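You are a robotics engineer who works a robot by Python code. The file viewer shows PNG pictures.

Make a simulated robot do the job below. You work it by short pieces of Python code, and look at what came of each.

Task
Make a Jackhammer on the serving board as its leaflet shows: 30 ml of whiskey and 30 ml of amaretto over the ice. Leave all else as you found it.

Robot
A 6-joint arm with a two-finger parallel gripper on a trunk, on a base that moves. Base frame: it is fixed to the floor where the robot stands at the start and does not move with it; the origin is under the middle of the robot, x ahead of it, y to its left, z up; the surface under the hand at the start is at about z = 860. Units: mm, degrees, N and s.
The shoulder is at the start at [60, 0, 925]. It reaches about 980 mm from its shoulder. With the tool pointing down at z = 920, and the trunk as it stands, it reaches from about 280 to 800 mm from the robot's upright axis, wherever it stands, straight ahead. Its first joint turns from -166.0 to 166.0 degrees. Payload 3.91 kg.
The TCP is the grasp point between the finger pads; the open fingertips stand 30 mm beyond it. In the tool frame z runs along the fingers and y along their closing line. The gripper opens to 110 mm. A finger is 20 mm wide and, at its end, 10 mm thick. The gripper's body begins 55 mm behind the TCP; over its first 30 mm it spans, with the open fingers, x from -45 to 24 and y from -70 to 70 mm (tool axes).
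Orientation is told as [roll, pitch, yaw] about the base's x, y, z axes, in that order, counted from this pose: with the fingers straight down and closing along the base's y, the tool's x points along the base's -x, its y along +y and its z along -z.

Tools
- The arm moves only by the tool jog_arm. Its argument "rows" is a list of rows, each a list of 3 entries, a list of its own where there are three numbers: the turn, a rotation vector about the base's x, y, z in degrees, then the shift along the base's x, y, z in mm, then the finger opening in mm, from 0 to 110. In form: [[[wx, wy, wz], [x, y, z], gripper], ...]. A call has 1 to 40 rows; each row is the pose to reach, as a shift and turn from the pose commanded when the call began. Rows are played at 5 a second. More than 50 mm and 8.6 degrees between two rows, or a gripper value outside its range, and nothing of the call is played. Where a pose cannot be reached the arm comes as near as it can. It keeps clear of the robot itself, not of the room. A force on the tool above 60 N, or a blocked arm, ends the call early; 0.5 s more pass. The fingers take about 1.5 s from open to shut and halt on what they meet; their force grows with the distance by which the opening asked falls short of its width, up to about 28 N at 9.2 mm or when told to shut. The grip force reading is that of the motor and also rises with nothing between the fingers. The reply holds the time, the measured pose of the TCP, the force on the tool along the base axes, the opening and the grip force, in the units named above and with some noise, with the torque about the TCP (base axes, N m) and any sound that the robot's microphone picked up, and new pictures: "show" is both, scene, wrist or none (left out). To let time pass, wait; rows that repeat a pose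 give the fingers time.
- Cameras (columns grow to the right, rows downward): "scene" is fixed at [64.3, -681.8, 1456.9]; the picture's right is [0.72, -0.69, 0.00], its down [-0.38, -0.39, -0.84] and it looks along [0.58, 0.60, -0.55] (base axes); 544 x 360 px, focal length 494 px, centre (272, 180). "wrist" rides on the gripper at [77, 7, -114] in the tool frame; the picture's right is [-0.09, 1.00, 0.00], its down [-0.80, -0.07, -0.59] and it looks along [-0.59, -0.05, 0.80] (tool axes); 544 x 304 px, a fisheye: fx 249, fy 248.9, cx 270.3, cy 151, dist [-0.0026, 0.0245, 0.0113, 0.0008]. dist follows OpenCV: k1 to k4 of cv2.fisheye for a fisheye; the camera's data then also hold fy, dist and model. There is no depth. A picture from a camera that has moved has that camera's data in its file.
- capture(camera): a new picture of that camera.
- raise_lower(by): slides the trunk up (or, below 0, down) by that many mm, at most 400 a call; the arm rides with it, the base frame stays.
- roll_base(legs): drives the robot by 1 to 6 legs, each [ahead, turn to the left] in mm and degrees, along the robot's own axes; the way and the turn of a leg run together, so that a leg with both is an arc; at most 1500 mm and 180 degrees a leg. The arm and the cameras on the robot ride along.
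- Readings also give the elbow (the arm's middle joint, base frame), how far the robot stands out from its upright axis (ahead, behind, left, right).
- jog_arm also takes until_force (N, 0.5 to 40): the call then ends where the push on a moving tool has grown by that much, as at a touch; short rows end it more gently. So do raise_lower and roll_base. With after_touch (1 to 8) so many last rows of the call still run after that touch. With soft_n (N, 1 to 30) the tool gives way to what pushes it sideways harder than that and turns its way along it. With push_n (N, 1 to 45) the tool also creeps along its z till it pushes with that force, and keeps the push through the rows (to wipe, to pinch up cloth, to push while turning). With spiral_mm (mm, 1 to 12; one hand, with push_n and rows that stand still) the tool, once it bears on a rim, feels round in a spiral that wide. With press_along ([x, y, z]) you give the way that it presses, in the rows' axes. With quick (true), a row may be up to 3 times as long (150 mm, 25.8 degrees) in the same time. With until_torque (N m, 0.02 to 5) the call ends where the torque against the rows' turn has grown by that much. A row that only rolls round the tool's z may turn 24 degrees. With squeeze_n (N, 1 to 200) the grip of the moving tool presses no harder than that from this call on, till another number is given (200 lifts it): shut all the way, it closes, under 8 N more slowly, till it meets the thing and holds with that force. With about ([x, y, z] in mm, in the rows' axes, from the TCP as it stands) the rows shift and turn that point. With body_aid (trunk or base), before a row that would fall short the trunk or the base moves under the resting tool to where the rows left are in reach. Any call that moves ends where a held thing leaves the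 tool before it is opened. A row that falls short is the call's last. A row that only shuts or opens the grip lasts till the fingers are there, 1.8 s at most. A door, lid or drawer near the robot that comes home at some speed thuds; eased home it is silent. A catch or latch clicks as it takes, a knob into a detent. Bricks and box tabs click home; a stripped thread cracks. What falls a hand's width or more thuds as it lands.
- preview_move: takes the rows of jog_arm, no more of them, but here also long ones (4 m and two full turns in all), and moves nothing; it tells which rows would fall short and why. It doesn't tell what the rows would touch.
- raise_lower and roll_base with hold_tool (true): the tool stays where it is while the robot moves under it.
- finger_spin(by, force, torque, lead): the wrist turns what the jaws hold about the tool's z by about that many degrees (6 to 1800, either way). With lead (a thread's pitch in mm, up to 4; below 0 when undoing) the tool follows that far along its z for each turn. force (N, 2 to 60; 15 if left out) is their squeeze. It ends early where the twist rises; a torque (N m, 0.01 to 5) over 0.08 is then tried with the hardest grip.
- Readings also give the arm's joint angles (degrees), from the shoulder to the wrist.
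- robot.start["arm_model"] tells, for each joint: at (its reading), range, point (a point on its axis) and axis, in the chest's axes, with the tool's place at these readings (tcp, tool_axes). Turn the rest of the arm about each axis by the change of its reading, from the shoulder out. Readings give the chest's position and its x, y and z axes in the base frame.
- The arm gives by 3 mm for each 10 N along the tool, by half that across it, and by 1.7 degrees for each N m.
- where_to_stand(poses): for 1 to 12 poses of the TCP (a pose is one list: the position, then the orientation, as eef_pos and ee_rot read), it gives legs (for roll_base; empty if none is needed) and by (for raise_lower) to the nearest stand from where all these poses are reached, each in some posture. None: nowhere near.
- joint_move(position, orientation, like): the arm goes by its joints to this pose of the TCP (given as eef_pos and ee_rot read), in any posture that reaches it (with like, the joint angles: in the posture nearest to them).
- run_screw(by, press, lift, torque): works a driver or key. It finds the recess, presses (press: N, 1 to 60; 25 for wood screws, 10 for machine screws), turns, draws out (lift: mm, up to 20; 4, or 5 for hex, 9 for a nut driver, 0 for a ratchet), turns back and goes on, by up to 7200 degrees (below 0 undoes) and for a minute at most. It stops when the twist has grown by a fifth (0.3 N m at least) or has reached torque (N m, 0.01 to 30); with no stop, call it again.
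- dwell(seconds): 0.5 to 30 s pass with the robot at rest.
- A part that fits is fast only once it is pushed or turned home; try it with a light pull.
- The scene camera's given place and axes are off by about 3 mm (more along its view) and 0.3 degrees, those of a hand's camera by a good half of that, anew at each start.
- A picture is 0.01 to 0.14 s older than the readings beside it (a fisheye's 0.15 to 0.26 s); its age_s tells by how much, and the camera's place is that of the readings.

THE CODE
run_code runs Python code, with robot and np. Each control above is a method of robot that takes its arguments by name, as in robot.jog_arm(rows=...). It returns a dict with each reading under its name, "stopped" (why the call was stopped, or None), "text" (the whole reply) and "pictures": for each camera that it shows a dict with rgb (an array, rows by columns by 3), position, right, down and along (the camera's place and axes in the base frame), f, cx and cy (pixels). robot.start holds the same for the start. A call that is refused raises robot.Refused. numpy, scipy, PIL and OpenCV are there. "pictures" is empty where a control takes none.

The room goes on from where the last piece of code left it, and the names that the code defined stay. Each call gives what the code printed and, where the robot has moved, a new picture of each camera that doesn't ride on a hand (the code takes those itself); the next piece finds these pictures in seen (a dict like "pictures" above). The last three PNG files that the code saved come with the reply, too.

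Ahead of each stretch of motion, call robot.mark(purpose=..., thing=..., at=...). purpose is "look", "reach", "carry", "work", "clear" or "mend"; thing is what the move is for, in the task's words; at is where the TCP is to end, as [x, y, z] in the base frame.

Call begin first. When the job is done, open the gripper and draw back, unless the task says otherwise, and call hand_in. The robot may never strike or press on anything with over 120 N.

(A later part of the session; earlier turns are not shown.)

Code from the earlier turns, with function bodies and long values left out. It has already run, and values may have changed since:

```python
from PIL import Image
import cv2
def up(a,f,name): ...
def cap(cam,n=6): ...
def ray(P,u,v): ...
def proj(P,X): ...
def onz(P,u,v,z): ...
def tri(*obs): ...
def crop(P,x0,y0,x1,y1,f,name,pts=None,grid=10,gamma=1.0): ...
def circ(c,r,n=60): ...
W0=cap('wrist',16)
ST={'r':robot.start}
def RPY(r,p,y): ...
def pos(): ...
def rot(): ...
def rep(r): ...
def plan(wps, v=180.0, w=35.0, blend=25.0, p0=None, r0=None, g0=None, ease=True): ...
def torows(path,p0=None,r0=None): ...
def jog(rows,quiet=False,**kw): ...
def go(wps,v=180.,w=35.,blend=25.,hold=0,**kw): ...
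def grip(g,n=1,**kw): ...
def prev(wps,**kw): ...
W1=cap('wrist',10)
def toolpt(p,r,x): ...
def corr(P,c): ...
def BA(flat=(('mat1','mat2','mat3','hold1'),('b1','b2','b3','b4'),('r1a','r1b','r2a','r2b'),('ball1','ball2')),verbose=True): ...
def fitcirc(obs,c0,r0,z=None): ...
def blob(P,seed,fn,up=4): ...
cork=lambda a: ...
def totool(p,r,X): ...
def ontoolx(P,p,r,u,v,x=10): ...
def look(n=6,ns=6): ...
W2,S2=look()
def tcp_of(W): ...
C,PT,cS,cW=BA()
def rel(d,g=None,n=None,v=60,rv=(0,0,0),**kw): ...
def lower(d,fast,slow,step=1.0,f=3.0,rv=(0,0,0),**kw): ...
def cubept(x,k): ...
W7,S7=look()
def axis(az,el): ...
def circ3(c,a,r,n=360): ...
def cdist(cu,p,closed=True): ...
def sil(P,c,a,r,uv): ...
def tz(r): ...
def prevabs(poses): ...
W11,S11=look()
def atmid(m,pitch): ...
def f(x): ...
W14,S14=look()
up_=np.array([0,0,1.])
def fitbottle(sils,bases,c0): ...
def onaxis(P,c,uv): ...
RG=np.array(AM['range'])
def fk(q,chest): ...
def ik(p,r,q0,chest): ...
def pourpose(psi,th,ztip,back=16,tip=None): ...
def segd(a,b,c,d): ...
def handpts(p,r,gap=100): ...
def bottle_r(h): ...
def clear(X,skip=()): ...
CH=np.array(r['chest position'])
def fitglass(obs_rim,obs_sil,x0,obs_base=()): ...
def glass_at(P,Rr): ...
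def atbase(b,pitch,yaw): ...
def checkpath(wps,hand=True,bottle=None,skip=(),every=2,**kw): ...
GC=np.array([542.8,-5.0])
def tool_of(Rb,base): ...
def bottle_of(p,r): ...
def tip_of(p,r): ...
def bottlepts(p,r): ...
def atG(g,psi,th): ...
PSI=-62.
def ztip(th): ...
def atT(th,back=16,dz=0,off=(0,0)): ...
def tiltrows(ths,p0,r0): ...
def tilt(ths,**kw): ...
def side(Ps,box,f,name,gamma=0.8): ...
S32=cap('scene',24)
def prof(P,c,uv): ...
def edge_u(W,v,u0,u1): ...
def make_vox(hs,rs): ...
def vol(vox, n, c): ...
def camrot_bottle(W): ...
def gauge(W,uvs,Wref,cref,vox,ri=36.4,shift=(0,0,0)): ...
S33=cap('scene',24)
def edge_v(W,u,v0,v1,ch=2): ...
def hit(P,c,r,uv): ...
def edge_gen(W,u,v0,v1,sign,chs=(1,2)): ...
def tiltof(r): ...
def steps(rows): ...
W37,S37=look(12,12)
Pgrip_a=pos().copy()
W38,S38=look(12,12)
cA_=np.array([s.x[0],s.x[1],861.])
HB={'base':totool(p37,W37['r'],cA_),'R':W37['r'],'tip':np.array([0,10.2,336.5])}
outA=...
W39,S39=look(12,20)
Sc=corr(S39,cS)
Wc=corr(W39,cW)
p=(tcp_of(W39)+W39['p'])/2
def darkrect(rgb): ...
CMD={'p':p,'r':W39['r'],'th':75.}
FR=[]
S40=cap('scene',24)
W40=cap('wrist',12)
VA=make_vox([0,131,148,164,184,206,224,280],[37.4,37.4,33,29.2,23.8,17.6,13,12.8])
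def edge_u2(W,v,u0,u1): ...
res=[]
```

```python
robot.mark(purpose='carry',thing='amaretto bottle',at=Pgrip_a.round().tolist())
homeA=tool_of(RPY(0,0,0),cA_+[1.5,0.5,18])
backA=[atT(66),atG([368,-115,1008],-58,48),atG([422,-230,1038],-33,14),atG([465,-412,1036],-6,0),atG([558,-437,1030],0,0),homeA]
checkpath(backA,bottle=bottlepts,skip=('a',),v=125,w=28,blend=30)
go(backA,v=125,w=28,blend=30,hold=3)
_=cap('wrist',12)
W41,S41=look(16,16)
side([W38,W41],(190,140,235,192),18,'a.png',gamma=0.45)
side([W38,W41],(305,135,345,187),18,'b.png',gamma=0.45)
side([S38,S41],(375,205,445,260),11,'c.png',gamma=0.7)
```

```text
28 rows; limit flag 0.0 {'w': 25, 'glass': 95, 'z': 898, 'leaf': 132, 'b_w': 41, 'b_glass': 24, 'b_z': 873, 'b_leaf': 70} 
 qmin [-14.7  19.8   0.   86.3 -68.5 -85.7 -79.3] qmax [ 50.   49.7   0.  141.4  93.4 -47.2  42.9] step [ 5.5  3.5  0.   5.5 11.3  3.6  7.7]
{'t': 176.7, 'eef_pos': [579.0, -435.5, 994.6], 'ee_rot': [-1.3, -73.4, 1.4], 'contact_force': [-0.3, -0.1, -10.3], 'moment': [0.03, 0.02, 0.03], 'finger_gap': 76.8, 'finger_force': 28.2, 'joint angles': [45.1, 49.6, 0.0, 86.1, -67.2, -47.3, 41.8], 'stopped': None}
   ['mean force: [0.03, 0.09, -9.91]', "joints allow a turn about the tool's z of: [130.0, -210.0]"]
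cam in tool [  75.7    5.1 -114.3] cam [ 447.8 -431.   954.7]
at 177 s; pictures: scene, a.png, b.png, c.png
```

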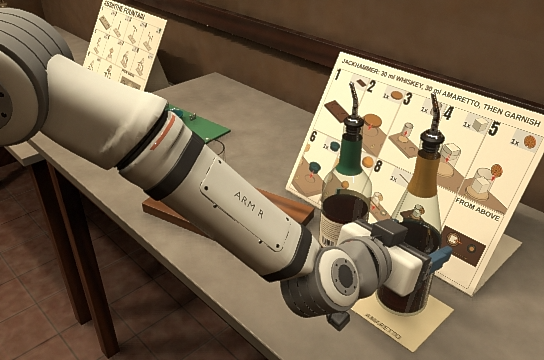

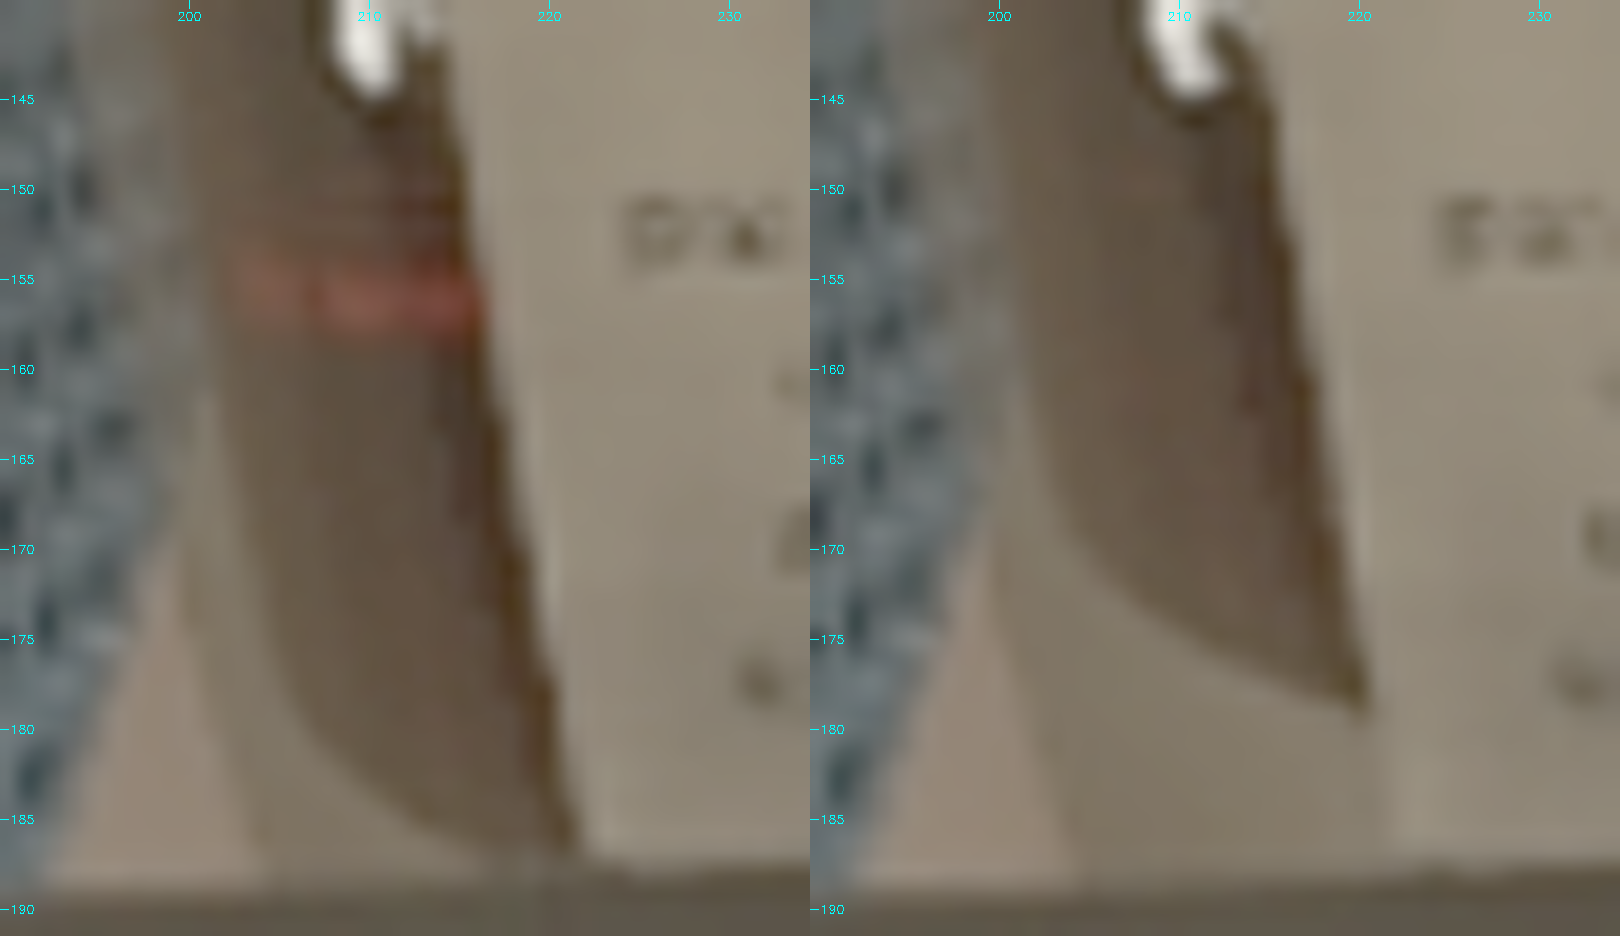

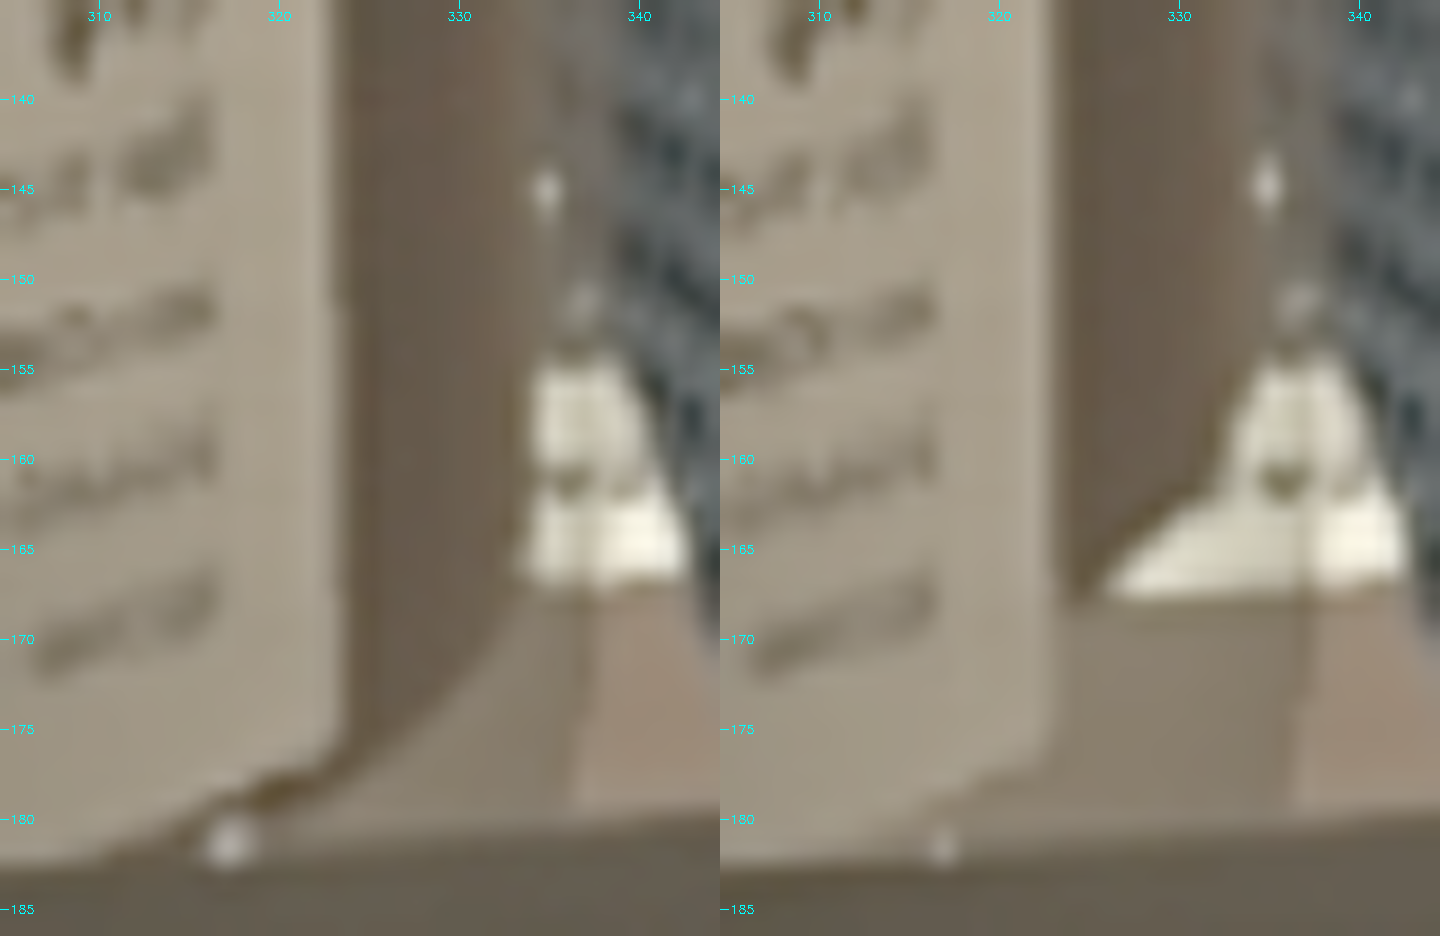

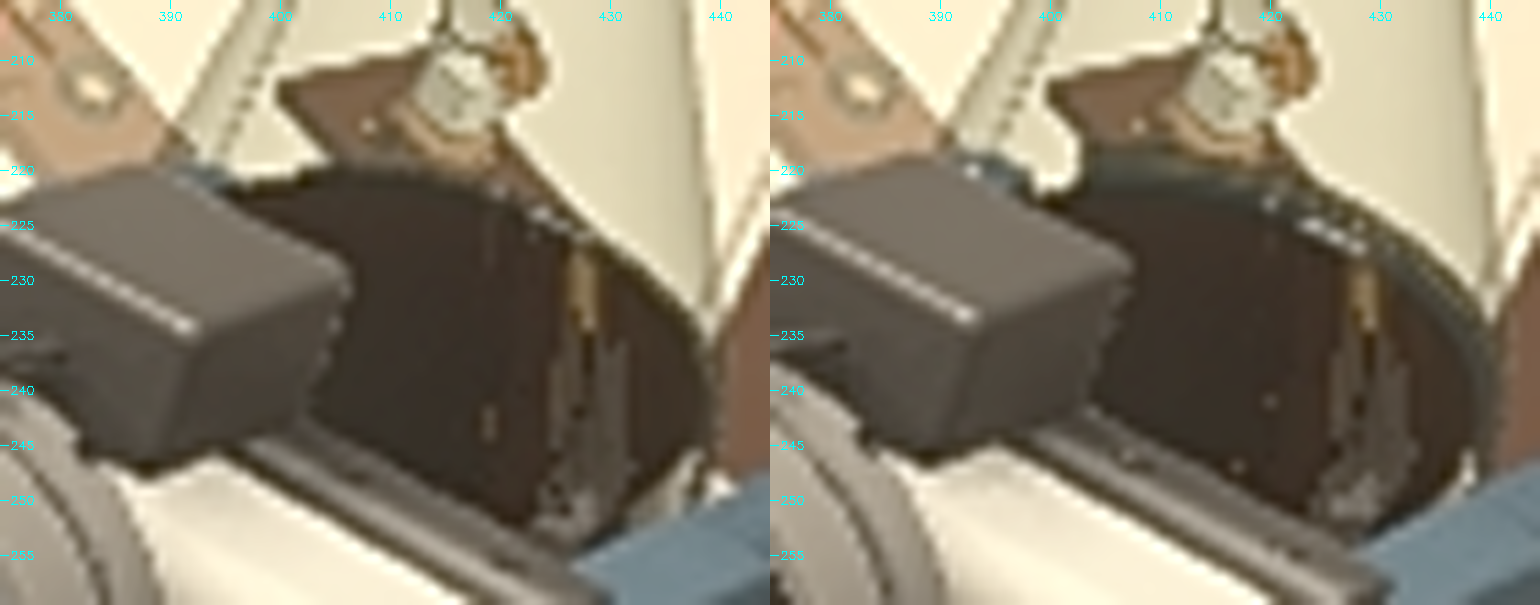

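```python
import inspect
res={}
for nm,W,(vl0,vl1),(vr0,vr1) in (('W38',W38,(178,192),(167,183)),('W41',W41,(169,183),(158,173))):
    uvL=[(u,edge_v(W,u,vl0,vl1)) for u in (208,209,210,211,212,213,214)]
    uvR=[(u,edge_v(W,u,vr0,vr1)) for u in (325,326,327,328,329,330)]
    gl,a,_=gauge(W,uvL,W37,cA_,VA,ri=37.4); gr,a,X=gauge(W,uvR,W37,cA_,VA,ri=37.4)
    print(nm,[round(v,2) for u,v in uvL],[round(v,2) for u,v in uvR]); print('  ',gl.round(1),gr.round(1),'tilt',a,X); res[nm]=(gl,gr)
print('poured',(res['W38'][0]-res['W41'][0]).round(1),(res['W38'][1]-res['W41'][1]).round(1))
side([W38,W41],(190,140,350,210),5,'a.png')
print(W38['p'],W41['p'],W38['r'].as_euler('xyz',degrees=True),W41['r'].as_euler('xyz',degrees=True))
```

```text
W38 [np.float64(181.61), np.float64(182.58), np.float64(183.5), np.float64(184.32), np.float64(185.2), np.float64(185.65), np.float64(185.95)] [np.float64(177.39), np.float64(176.59), np.float64(175.64), np.float64(174.63), np.float64(173.78), np.float64(172.62)]
   [540.5 540.5 540.5 540.6 541.4 540.6 540.4] [541.6 541.6 541.2 540.9 541.4 541.3] tilt 0.2989796104904745 [-19.   32.2 128.1]
W41 [np.float64(173.45), np.float64(174.19), np.float64(174.64), np.float64(175.46), np.float64(176.11), np.float64(176.44), np.float64(177.05)] [np.float64(168.28), np.float64(166.21), np.float64(165.75), np.float64(165.3), np.float64(164.56), np.float64(163.52)]
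   [516.3 516.3 514.5 516.3 516.3 516.3 516.3] [518.5 516.3 516.3 518.5 518.5 518.5] tilt 0.09622864567707141 [-19.2  32.1 123. ]
poured [24.2 24.2 26.  24.3 25.  24.3 24.1] [23.1 25.3 24.9 22.3 22.9 22.7]
[ 577.6 -435.7  994.2] [ 579.  -435.5  994.6] [ -0.7 -73.1   0.5] [ -1.3 -73.4   1.4]
at 177 s; pictures: a.png
```

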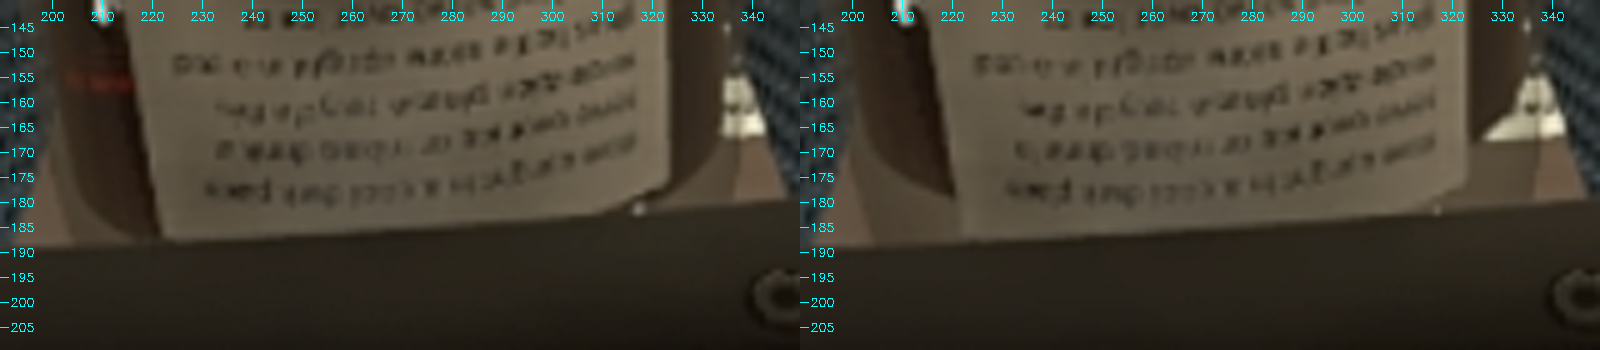

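```python
def show(w):
    for x in w: print(np.round(x[0],1),x[1].as_euler('xyz',degrees=True).round(1),x[2:] )
print('outA');show(outA); print('backA');show(backA); print('homeA',homeA); print(PSI,CMD,HB)
# finer level difference by heights
def lev(W,uvs,ri=37.4):
    Wr=corr(W37,cW); Wn=corr(W,cW); n=camrot_bottle(Wr)@camrot_bottle(Wn).T@up_; out=[]
    for uv in uvs:
        d=ray(Wr,*uv); o=Wr['position']-cA_
        A=d[0]**2+d[1]**2;B=2*(o[0]*d[0]+o[1]*d[1]);Cc=o[0]**2+o[1]**2-ri**2; t=(-B-np.sqrt(B*B-4*A*Cc))/(2*A); X=o+t*d
        out.append(n@X/n[2])
    return np.array(out)
def levA(W,vl0,vl1,vr0,vr1):
    uvL=[(u,edge_v(W,u,vl0,vl1)) for u in (208,209,210,211,212,213)]
    uvR=[(u,edge_v(W,u,vr0,vr1)) for u in (328,329,330)]
    return lev(W,uvL),lev(W,uvR)
l38=levA(W38,178,192,167,183); l41=levA(W41,169,183,158,173)
print(l38,l41,[(a-b).mean()*4.39 for a,b in zip(l38,l41)])
```

```text
outA
[ 554.5 -436.3 1025.6] [ -0.6 -73.1   0.5] ()
[ 461.6 -410.9 1031.6] [ -0.6 -73.1  -5.5] ()
[ 418.8 -228.4 1033.5] [-41.  -68.1   5.8] ()
[ 363.7 -113.5 1004.5] [-75.5 -39.7   9.8] ()
[ 342.2 -107.7  951.7] [-83.4 -20.9   9.9] ()
[ 335.6 -111.2  962.3] [-85.7 -14.2  10.6] ()
backA
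[ 344.6 -106.4  950.4] [-82.8 -22.8   9.6] ()
[ 363.7 -113.5 1004.5] [-75.5 -39.7   9.8] ()
[ 418.8 -228.4 1033.5] [-41.  -68.1   5.8] ()
[ 461.6 -410.9 1031.6] [ -0.6 -73.1  -5.5] ()
[ 554.5 -436.3 1025.6] [ -0.6 -73.1   0.5] ()
[ 577.7 -434.9  993.6] [ -0.6 -73.1   0.5] ()
homeA (array([ 577.7, -434.9,  993.6]), Rotation.from_matrix(array([[ 0.3,  0. , -1. ],
                            [ 0. ,  1. ,  0. ],
                            [ 1. , -0. ,  0.3]])))
-62.0 {'p': array([ 335.6, -111.2,  962.3]), 'r': Rotation.from_matrix(array([[ 1. ,  0.2, -0.2],
                            [ 0.2,  0.1,  1. ],
                            [ 0.2, -1. ,  0.1]])), 'th': 75} {'base': array([108.6,  -0.4,  36.7]), 'R': Rotation.from_matrix(array([[ 0.3,  0. , -1. ],
                            [ 0. ,  1. ,  0. ],
                            [ 1. , -0. ,  0.3]])), 'tip': array([  0. ,  10.2, 336.5])}
(array([128. , 128. , 128.1, 128.1, 128.2, 128.1]), array([128.1, 128.2, 128.2])) (array([122.3, 122.3, 122.2, 122.4, 122.4, 122.3]), array([122.8, 122.9, 122.9])) [np.float64(25.271483118889265), np.float64(23.266614505875992)]
at 177 s; pictures: none, as the robot has not moved
```

```python
wp=[atG([558,-437,1030],0,0),atG([465,-412,1036],-6,0),atG([422,-230,1038],-33,14),atG([368,-115,1008],-58,48),atT(72),atT(78)]
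show(wp)
qs=checkpath(wp,bottle=bottlepts,skip=('a',),v=125,w=28)
path1=plan(wp,v=125,w=28)+[(*atT(t),0.) for t in (82,86,89.5,92,93,93,93)]
print(len(path1))
p93,r93=atT(93)
path2=[(*atT(t),0.) for t in (88,82,77)]
p77,r77=atT(77)
path2+=plan(backA,v=125,w=28,p0=p77,r0=r77,g0=0)
print(len(path2))
for t in (72,78,82,86,93): print(t,tip_of(*atT(t)))
print(GC)
```

```text
[ 554.5 -436.3 1025.6] [ -0.6 -73.1   0.5] ()
[ 461.6 -410.9 1031.6] [ -0.6 -73.1  -5.5] ()
[ 418.8 -228.4 1033.5] [-41.  -68.1   5.8] ()
[ 363.7 -113.5 1004.5] [-75.5 -39.7   9.8] ()
[ 338.1 -109.9  954.4] [-84.7 -17.1  10.3] ()
[ 333.6 -112.2  970.3] [-86.6 -11.3  10.8] ()
28 rows; limit flag 0.0 {'w': 25, 'glass': 96, 'z': 901, 'leaf': 137, 'b_w': 42, 'b_glass': 22, 'b_z': 885, 'b_leaf': 75} 
 qmin [-14.5  19.8   0.   86.6 -68.6 -87.  -84. ] qmax [ 50.1  49.1   0.  141.4  93.3 -47.5  42.9] step [ 5.6  3.   0.   5.6 11.5  3.6  7.9]
35
31
72 [ 528.7  -12.5 1014. ]
78 [ 528.7  -12.5 1007.1]
82 [ 528.7  -12.5 1002.6]
86 [528.7 -12.5 998. ]
93 [528.7 -12.5 998. ]
[542.8  -5. ]
at 177 s; pictures: none, as the robot has not moved
```

```python
robot.mark(purpose='work',thing='amaretto',at=p93.round(0).tolist())
rows1=torows(path1); rows2=torows(path2,p93,r93)
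r=jog(rows1,quiet=True,show='both'); t1=r['t']; Pd=r['pictures']; pd,rd=pos(),rot()
robot.mark(purpose='carry',thing='amaretto bottle',at=homeA[0].round(0).tolist())
r2=jog(rows2,quiet=True)
print(t1,r['stopped'],tip_of(pd,rd),r['contact_force'],[l for l in r['text'].split('\n') if 'sound' in l or 'hear' in l]); rep(r2)
robot.dwell(seconds=1.0) if False else None
Image.fromarray(cv2.resize(Pd['scene']['rgb'],None,fx=2,fy=2,interpolation=cv2.INTER_CUBIC)).save('a.png')
```

```text
184.1 None [528.5 -12.2 998.7] [-0.3, 0.4, -10.0] []
{'t': 190.7, 'eef_pos': [577.1, -435.5, 994.1], 'ee_rot': [-2.3, -72.2, 1.7], 'contact_force': [0.3, -0.2, -10.3], 'moment': [0.03, 0.07, -0.01], 'finger_gap': 76.8, 'finger_force': 28.4, 'joint angles': [45.0, 49.0, 0.0, 86.6, -67.6, -46.0, 42.1], 'stopped': None}
   ["joints allow a turn about the tool's z of: [130.0, -210.0]"]
at 191 s; pictures: scene, a.png
```

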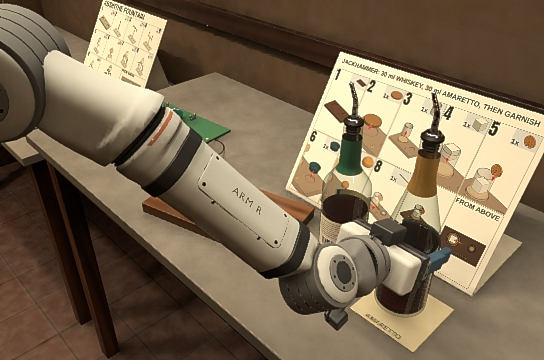

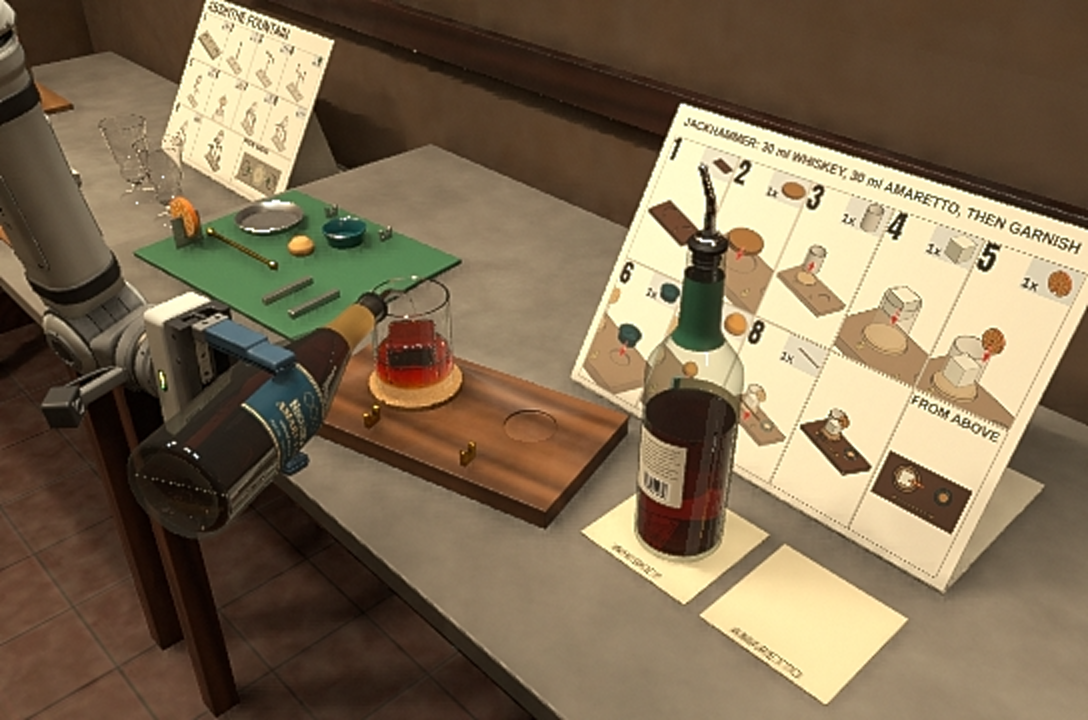

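```python
W42,S42=look(8,4)
side([W41,W42],(190,140,350,210),5,'a.png')
l42=levA(W42,166,181,155,171); print(l42,[(a-b).mean()*4.39 for a,b in zip(l38,l42)])
print([(u,round(edge_v(W42,u,166,181),2)) for u in range(208,216)],[(u,round(edge_v(W42,u,155,171),2)) for u in range(325,332)])
```

```text
cam in tool [  76.6    6.6 -113.7] cam [ 445.5 -428.2  955.8]
(array([122.8, 122.5, 122.7, 122.9, 122.8, 122.6]), array([122. , 122.4, 123.7])) [np.float64(23.61423724647521), np.float64(24.10736879084404)]
[(208, np.float64(173.22)), (209, np.float64(173.55)), (210, np.float64(174.45)), (211, np.float64(175.28)), (212, np.float64(175.65)), (213, np.float64(175.9)), (214, np.float64(177.03)), (215, np.float64(177.15))] [(325, np.float64(165.66)), (326, np.float64(165.18)), (327, np.float64(164.44)), (328, np.float64(163.44)), (329, np.float64(163.37)), (330, np.float64(164.6)), (331, np.float64(159.67))]
at 191 s; pictures: a.png
```

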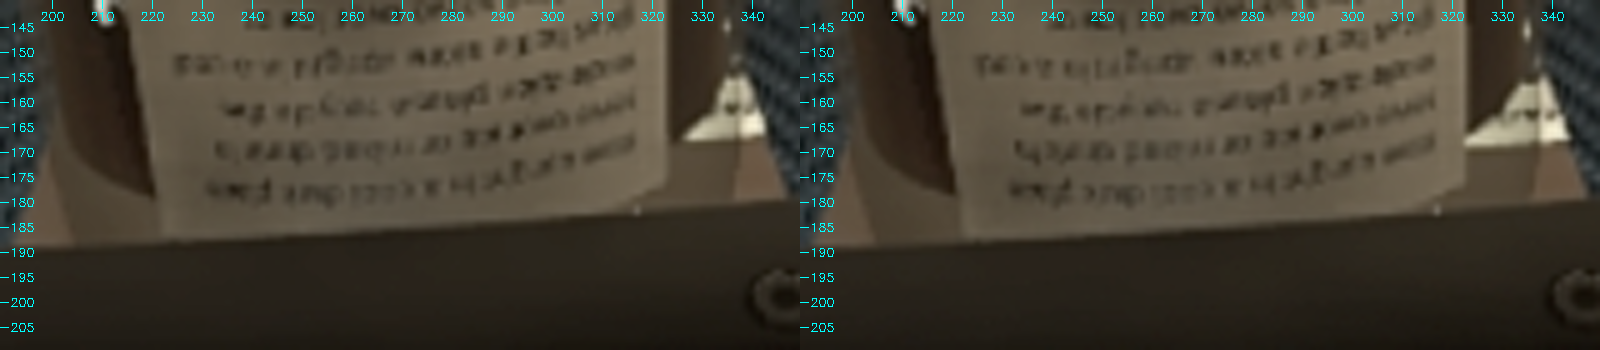

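```python
r=robot.dwell(seconds=2.0); ST['r']=r; rep(r)
W43,S43=look(8,4)
l43=levA(W43,166,181,155,171); print(l43,[(a-b).mean()*4.39 for a,b in zip(l38,l43)])
print([(u,round(float(edge_v(W43,u,166,181)),2)) for u in range(208,216)],[(u,round(float(edge_v(W43,u,155,171)),2)) for u in range(325,332)])
side([W41,W42,W43],(190,140,350,210),4,'a.png')
print(darkrect(Pd['scene']['rgb']))
crop(Pd['scene'],160,120,260,220,8,'b.png')
crop(Pd['wrist'],0,0,544,304,2,'c.png',grid=50)
```

```text
{'t': 192.7, 'eef_pos': [577.6, -434.7, 993.9], 'ee_rot': [-0.7, -73.0, 0.2], 'contact_force': [0.0, 0.0, -9.9], 'moment': [0.06, 0.01, 0.01], 'finger_gap': 76.8, 'finger_force': 28.4, 'joint angles': [45.0, 49.2, 0.0, 86.8, -66.8, -46.8, 41.7], 'stopped': None}
   ['mean force: [0.07, 0.31, -10.1]']
cam in tool [  78.8    4.2 -115. ] cam [ 444.6 -429.6  952.2]
(array([121.7, 121.8, 121.7, 121.8, 121.7, 122. ]), array([122.1, 122. , 122.5])) [np.float64(27.61799509280818), np.float64(26.377518115543346)]
[(208, 172.45), (209, 173.27), (210, 173.73), (211, 174.4), (212, 174.79), (213, 175.74), (214, 176.04), (215, 176.07)] [(325, 165.31), (326, 164.56), (327, 163.9), (328, 163.59), (329, 162.62), (330, 162.39), (331, 162.35)]
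(np.float64(173.92), np.float64(182.41), 42)
at 193 s; pictures: scene, a.png, b.png, c.png
```

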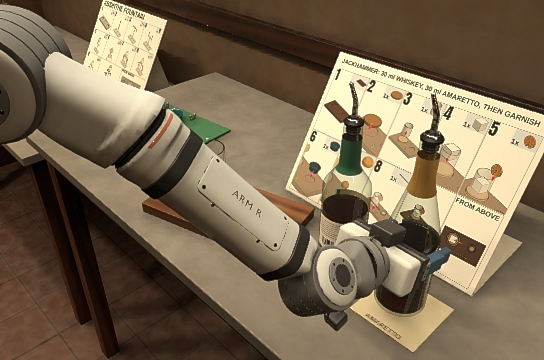

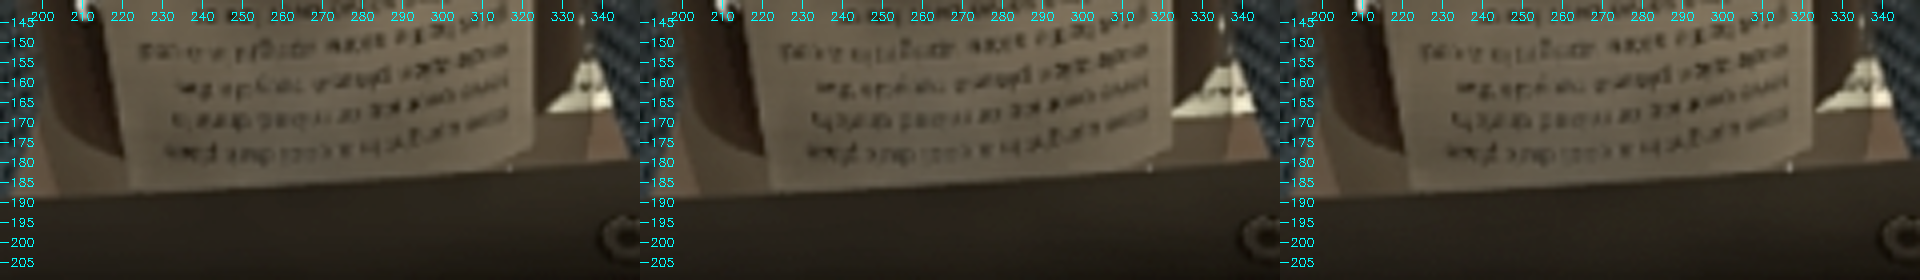

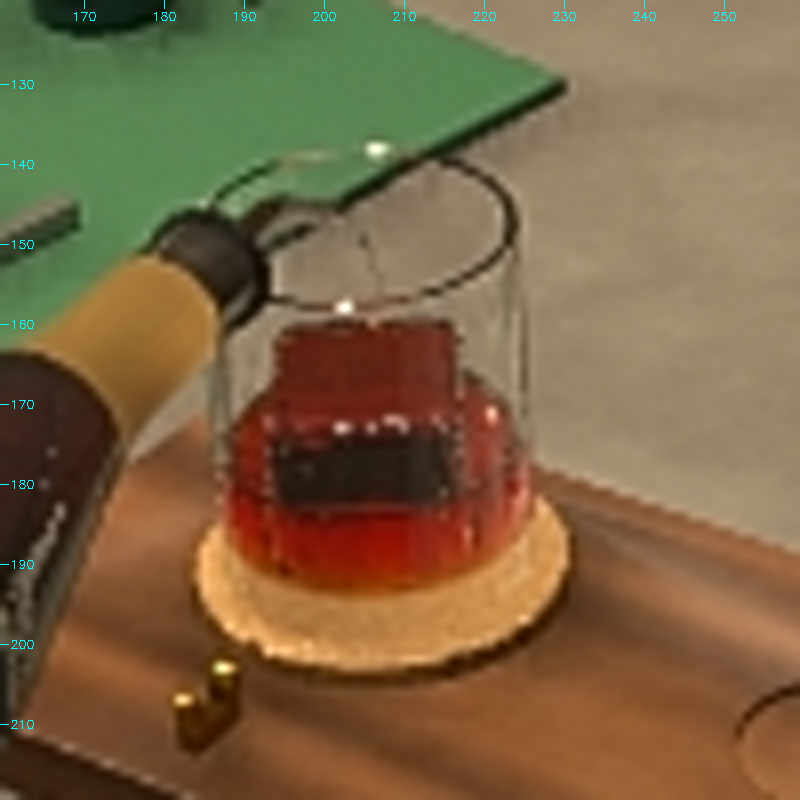

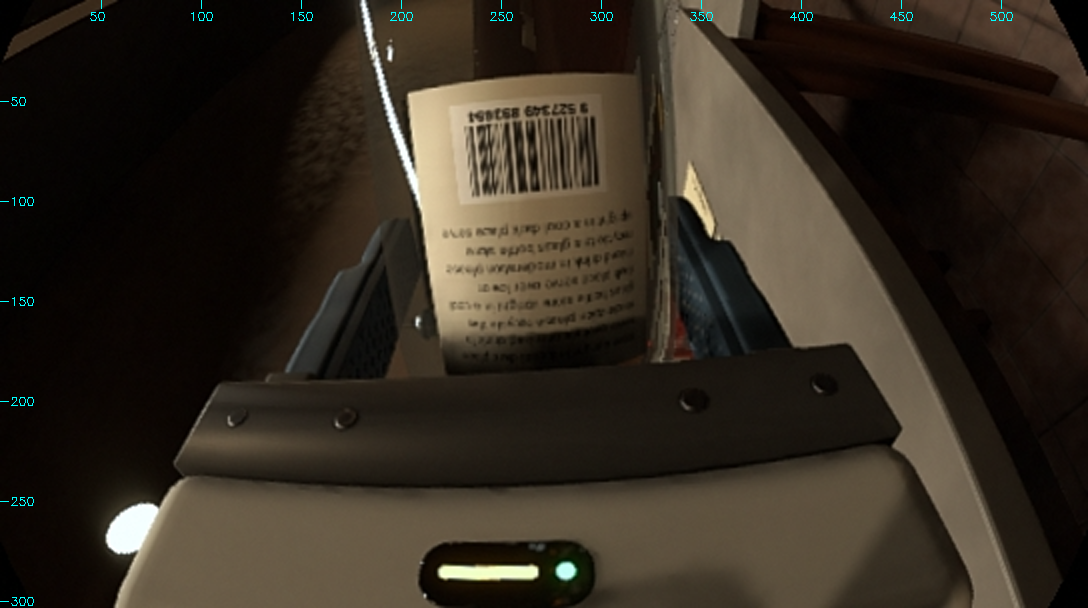

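```python
def reg(A,B,box):
    x0,y0,x1,y1=box; a=A['rgb'][y0:y1,x0:x1].astype(np.float32).mean(2); b=B['rgb'][y0:y1,x0:x1].astype(np.float32).mean(2)
    a=(a-cv2.GaussianBlur(a,(0,0),5)); b=(b-cv2.GaussianBlur(b,(0,0),5))
    M=np.eye(2,3,dtype=np.float32); cc,M=cv2.findTransformECC(a,b,M,cv2.MOTION_TRANSLATION,(3,200,1e-6),None,1); return round(cc,3),M[:,2].round(2).tolist()
for W in (W37,W41,W42,W43): print(reg(W38,W,(228,130,318,180)),reg(W38,W,(230,50,310,110)))
def levraw(W,uvs,ri=37.4):
    Wr=corr(W37,cW); n=camrot_bottle(Wr)@camrot_bottle(corr(W38,cW)).T@up_; out=[]
    for uv in uvs:
        d=ray(Wr,*uv); o=Wr['position']-cA_
        A=d[0]**2+d[1]**2;B=2*(o[0]*d[0]+o[1]*d[1]);Cc=o[0]**2+o[1]**2-ri**2; t=(-B-np.sqrt(B*B-4*A*Cc))/(2*A); X=o+t*d
        out.append(n@X/n[2])
    return np.array(out)
def LR(W,a,b,c,d):
    return levraw(W,[(u,edge_v(W,u,a,b)) for u in range(208,214)]).mean(), levraw(W,[(u,edge_v(W,u,c,d)) for u in (328,329,330)]).mean()
a38=np.array(LR(W38,178,192,167,183))
for W,b in ((W41,(169,183,158,173)),(W42,(166,181,155,171)),(W43,(166,181,155,171))): print((a38-np.array(LR(W,*b)))*4.39)
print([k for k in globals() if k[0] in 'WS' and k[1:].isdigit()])
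```

```text
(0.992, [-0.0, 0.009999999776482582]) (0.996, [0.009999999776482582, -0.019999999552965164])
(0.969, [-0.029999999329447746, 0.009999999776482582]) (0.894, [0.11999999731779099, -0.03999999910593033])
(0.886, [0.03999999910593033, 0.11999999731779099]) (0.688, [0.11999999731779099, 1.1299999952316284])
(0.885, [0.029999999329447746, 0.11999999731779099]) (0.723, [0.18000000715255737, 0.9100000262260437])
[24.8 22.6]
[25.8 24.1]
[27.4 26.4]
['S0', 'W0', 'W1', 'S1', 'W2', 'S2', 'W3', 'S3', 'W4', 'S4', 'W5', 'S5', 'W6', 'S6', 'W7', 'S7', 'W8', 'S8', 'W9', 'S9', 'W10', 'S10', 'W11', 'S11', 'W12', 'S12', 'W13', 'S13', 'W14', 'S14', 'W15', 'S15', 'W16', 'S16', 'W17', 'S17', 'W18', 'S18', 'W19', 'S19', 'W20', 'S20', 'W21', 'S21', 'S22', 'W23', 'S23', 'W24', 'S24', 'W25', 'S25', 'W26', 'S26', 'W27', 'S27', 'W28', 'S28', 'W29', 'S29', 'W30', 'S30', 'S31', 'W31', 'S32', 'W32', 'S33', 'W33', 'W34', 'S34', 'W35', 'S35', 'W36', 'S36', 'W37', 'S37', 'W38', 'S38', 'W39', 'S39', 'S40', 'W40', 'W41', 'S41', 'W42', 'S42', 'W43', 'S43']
at 193 s; pictures: none, as the robot has not moved
```

```python
path1=plan(wp,v=125,w=28)+[(*atT(t),0.) for t in (82,86,89.5,92,93,93,93)]
# base the rows on the pose that was commanded last (homeA), which is what the rows count from
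rows1=torows(path1,homeA[0],homeA[1]); rows2=torows(path2+[path2[-1]]*3,p93,r93)
print(len(rows1),len(rows2),pos()-homeA[0])
robot.mark(purpose='work',thing='amaretto',at=p93.round(0).tolist())
r=jog(rows1,quiet=True,show='both'); t1=r['t']; Pd2=r['pictures']; pd,rd=pos(),rot()
robot.mark(purpose='carry',thing='amaretto bottle',at=homeA[0].round(0).tolist())
r2=jog(rows2,quiet=True)
print(t1,r['stopped'],tip_of(pd,rd),r['contact_force'],[l for l in r['text'].split('\n') if 'sound' in l or 'hear' in l]); rep(r2)
print(darkrect(Pd2['scene']['rgb']))
crop(Pd2['scene'],160,120,260,220,8,'b.png')
```

```text
35 34 [-0.1  0.2  0.3]
200.4 None [529.6 -11.9 998.1] [-0.4, -0.1, -10.5] []
{'t': 208.1, 'eef_pos': [577.0, -435.4, 995.4], 'ee_rot': [-1.7, -72.8, 1.5], 'contact_force': [-0.5, 0.2, -9.6], 'moment': [0.01, 0.04, 0.02], 'finger_gap': 76.8, 'finger_force': 27.9, 'joint angles': [45.1, 49.3, 0.0, 86.4, -67.5, -46.9, 42.0], 'stopped': None}
   ['mean force: [0.22, 0.14, -10.29]', "joints allow a turn about the tool's z of: [130.0, -210.0]"]
(np.float64(173.83), np.float64(181.46), 43)
at 208 s; pictures: scene, b.png
```

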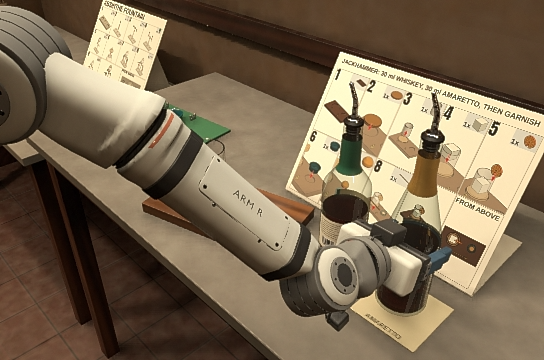

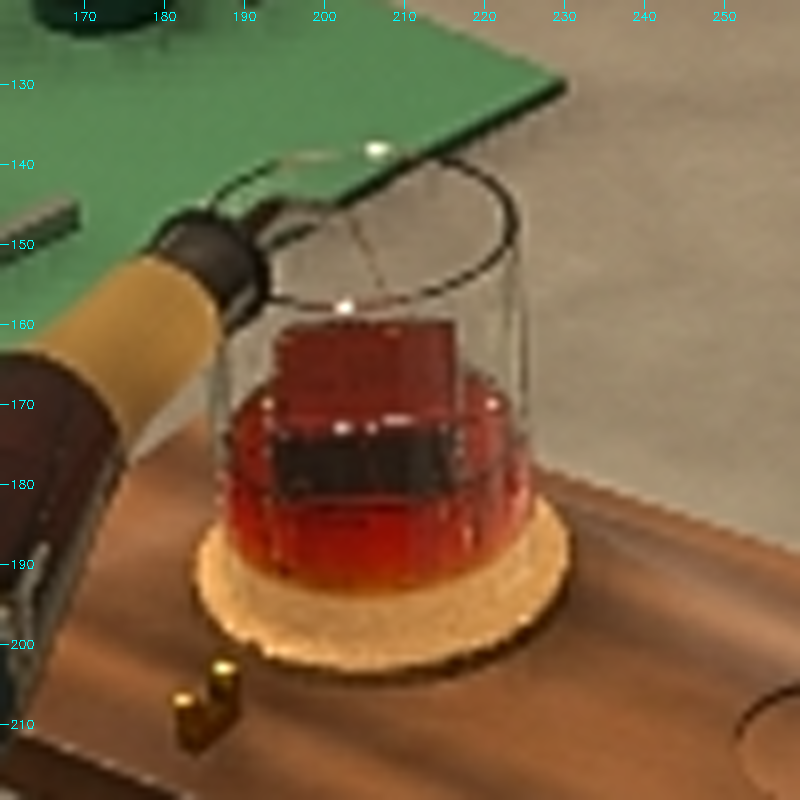

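```python
robot.mark(purpose='carry',thing='amaretto bottle',at=[577,-435,976])
r=lower([-0.9,0.1],12,12,f=9)
W44,S44=look(8,4)
print((a38-np.array(LR(W44,165,180,154,170)))*4.39)
print(reg(W38,W44,(228,130,318,180)),reg(W38,W44,(230,50,310,110)))
side([W38,W43,W44],(190,140,350,210),4,'a.png')
```

```text
{'t': 211.8, 'eef_pos': [576.4, -435.9, 976.0], 'ee_rot': [-1.7, -72.8, 1.5], 'contact_force': [0.7, -1.9, -4.3], 'moment': [-0.02, 0.02, -0.01], 'finger_gap': 76.8, 'finger_force': 27.9, 'joint angles': [45.1, 51.0, 0.0, 86.6, -65.8, -47.7, 39.4], 'stopped': "stopped in row 15: the force on the tool changed by as much as was asked; the commanded pose now lies on the row's line, as far along as the tool got"}
   ["joints allow a turn about the tool's z of: [130.0, -210.0]", "stopped in row 15: the force on the tool changed by as much as was asked; the commanded pose now lies on the row's line, as far along as the tool got"]
cam in tool [  80.1    7.8 -114. ] cam [ 443.8 -428.2  933.1]
[33.2 31.9]
(0.783, [0.23000000417232513, 0.30000001192092896]) (0.734, [0.5099999904632568, 1.7699999809265137])
at 212 s; pictures: scene, a.png
```

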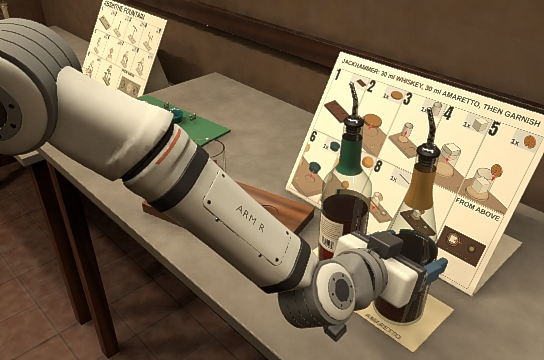

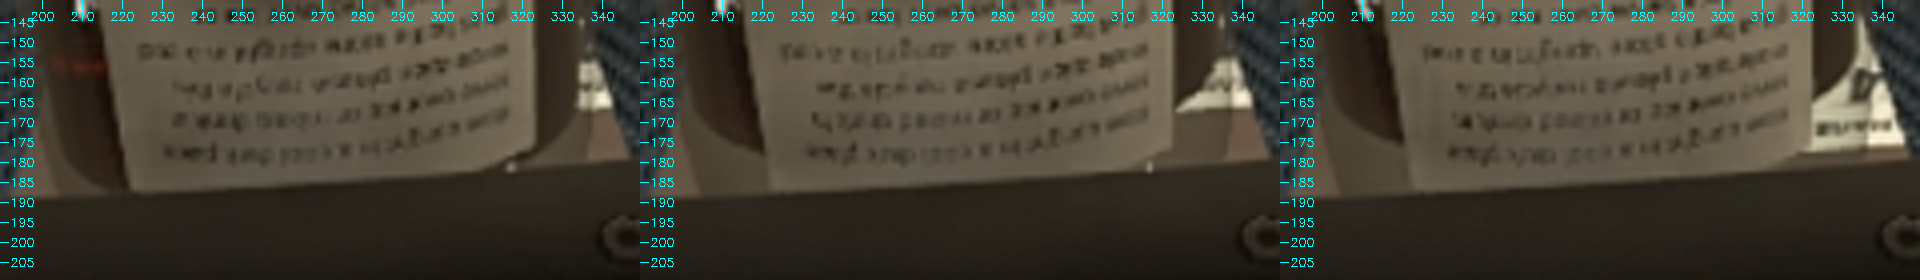

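```python
l44=levA(W44,165,180,154,170); print([(a-b).mean()*4.39 for a,b in zip(l38,l44)])
OW=np.array([548,478,900.])
for i in range(0,30):
    W=globals().get('W%d'%i)
    if W is None: continue
    P=corr(W,cW); d=OW-P['position']; 
    if d@P['along']<=0: continue
    uv=np.array(proj(P,OW)).ravel()
    if 0<uv[0]<544 and 0<uv[1]<304: print(i,uv.round(0),'dist',round(np.linalg.norm(d)),'cam',P['position'].round(0))
print(CH, RG); print({k:v for k,v in ST['r'].items() if k not in('pictures','text')})
```

```text
[np.float64(32.9152097005673), np.float64(32.37187193984761)]
0 [441. 151.] dist 433 cam [ 324.  224. 1169.]
1 [460.  59.] dist 344 cam [ 481.  254. 1152.]
2 [523.  85.] dist 281 cam [ 488.  252. 1056.]
8 [542.  13.] dist 374 cam [ 549.  171. 1114.]
9 [542.  14.] dist 374 cam [ 549.  171. 1114.]
10 [365. 127.] dist 513 cam [577. -27. 988.]
11 [377. 139.] dist 456 cam [592.  28. 957.]
14 [388.  29.] dist 241 cam [ 571.  384. 1121.]
18 [521. 134.] dist 567 cam [ 471.  -13. 1174.]
19 [537. 150.] dist 551 cam [ 466.  -16. 1131.]
25 [382. 198.] dist 613 cam [ 473. -101. 1088.]
26 [380. 191.] dist 625 cam [ 476. -106. 1111.]
[-112.    -0.4 1062.7] [[-164.  164.]
 [ -84.  118.]
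 [   0.    0.]
 [   2.  147.]
 [-164.  164.]
 [-115.  115.]
 [-172.  172.]]
{'stopped': "stopped in row 15: the force on the tool changed by as much as was asked; the commanded pose now lies on the row's line, as far along as the tool got", 't': 211.8, 'eef_pos': [576.4, -435.9, 976.0], 'ee_rot': [-1.7, -72.8, 1.5], 'contact_force': [0.7, -1.9, -4.3], 'moment': [-0.02, 0.02, -0.01], 'finger_gap': 76.8, 'finger_force': 27.9, 'joint angles': [45.1, 51.0, 0.0, 86.6, -65.8, -47.7, 39.4], 'elbow': [186.4, -234.6, 1282.3], "joints allow a turn about the tool's z of": [130.0, -210.0], 'trunk travel left (down, up)': [-487.0, 123.0], 'robot x, y, heading': [-109.7, 1.2, 0.1], 'stands out': [720.0, 260.0, 263.0, 493.0], 'chest position': [-110.4, 0.4, 1060.8], 'chest axes': [[1.0, 0.0, -0.0006], [0.0, 1.0, 0.0005], [0.0006, -0.0005, 1.0]], 'stopped in row 15': "the force on the tool changed by as much as was asked; the commanded pose now lies on the row's line, as far along as the tool got"}
at 212 s; pictures: none, as the robot has not moved
```

```python
def tile(items,name,size=420,gamma=0.9,pts=None):
    L=[]
    for P,c,X,half in items:
        Q=corr(P,c); uv=np.array(proj(Q,np.array(X,float))).ravel(); x0=int(round(uv[0]-half)); y0=int(round(uv[1]-half)); f=size/(2*half)
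        big=cv2.copyMakeBorder(P['rgb'],100,100,100,100,cv2.BORDER_CONSTANT)
        a=big[y0+100:y0+100+2*half,x0+100:x0+100+2*half]; a=(255*(a/255.)**gamma).astype(np.uint8)
        a=cv2.resize(a,(size,size),interpolation=cv2.INTER_CUBIC).copy()
        g=10 if half<=40 else 20
        for u in range((x0//g+1)*g,x0+2*half,g):
            Xx=int((u-x0+.5)*f); cv2.line(a,(Xx,0),(Xx,8),(0,255,255),1); cv2.putText(a,str(u),(Xx-12,20),0,0.4,(0,255,255),1)
        for v in range((y0//g+1)*g,y0+2*half,g):
            Y=int((v-y0+.5)*f); cv2.line(a,(0,Y),(8,Y),(0,255,255),1); cv2.putText(a,str(v),(10,Y+4),0,0.4,(0,255,255),1)
        if pts is not None:
            for Xp in pts:
                for u,v in np.array(proj(Q,np.asarray(Xp,float))).reshape(-1,2):
                    cv2.circle(a,(int(round((u-x0+.5)*f-.5)),int(round((v-y0+.5)*f-.5))),1,(255,0,255),-1)
        L.append(a)
    while len(L)%3 and len(L)>3: L.append(np.zeros_like(L[0]))
    rows=[np.hstack(L[i:i+3]) for i in range(0,len(L),3)]
    Image.fromarray(np.vstack(rows)).save(name)
Oc=[548,478,895]
tile([(S7,cS,Oc,20),(W0,cW,Oc,30),(W1,cW,Oc,35),(W2,cW,Oc,40),(W14,cW,Oc,45),(W11,cW,Oc,28)],'a.png',size=480)
crop(W14,0,0,544,304,2,'b.png',grid=50)
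```

```text
at 212 s; pictures: a.png, b.png
```

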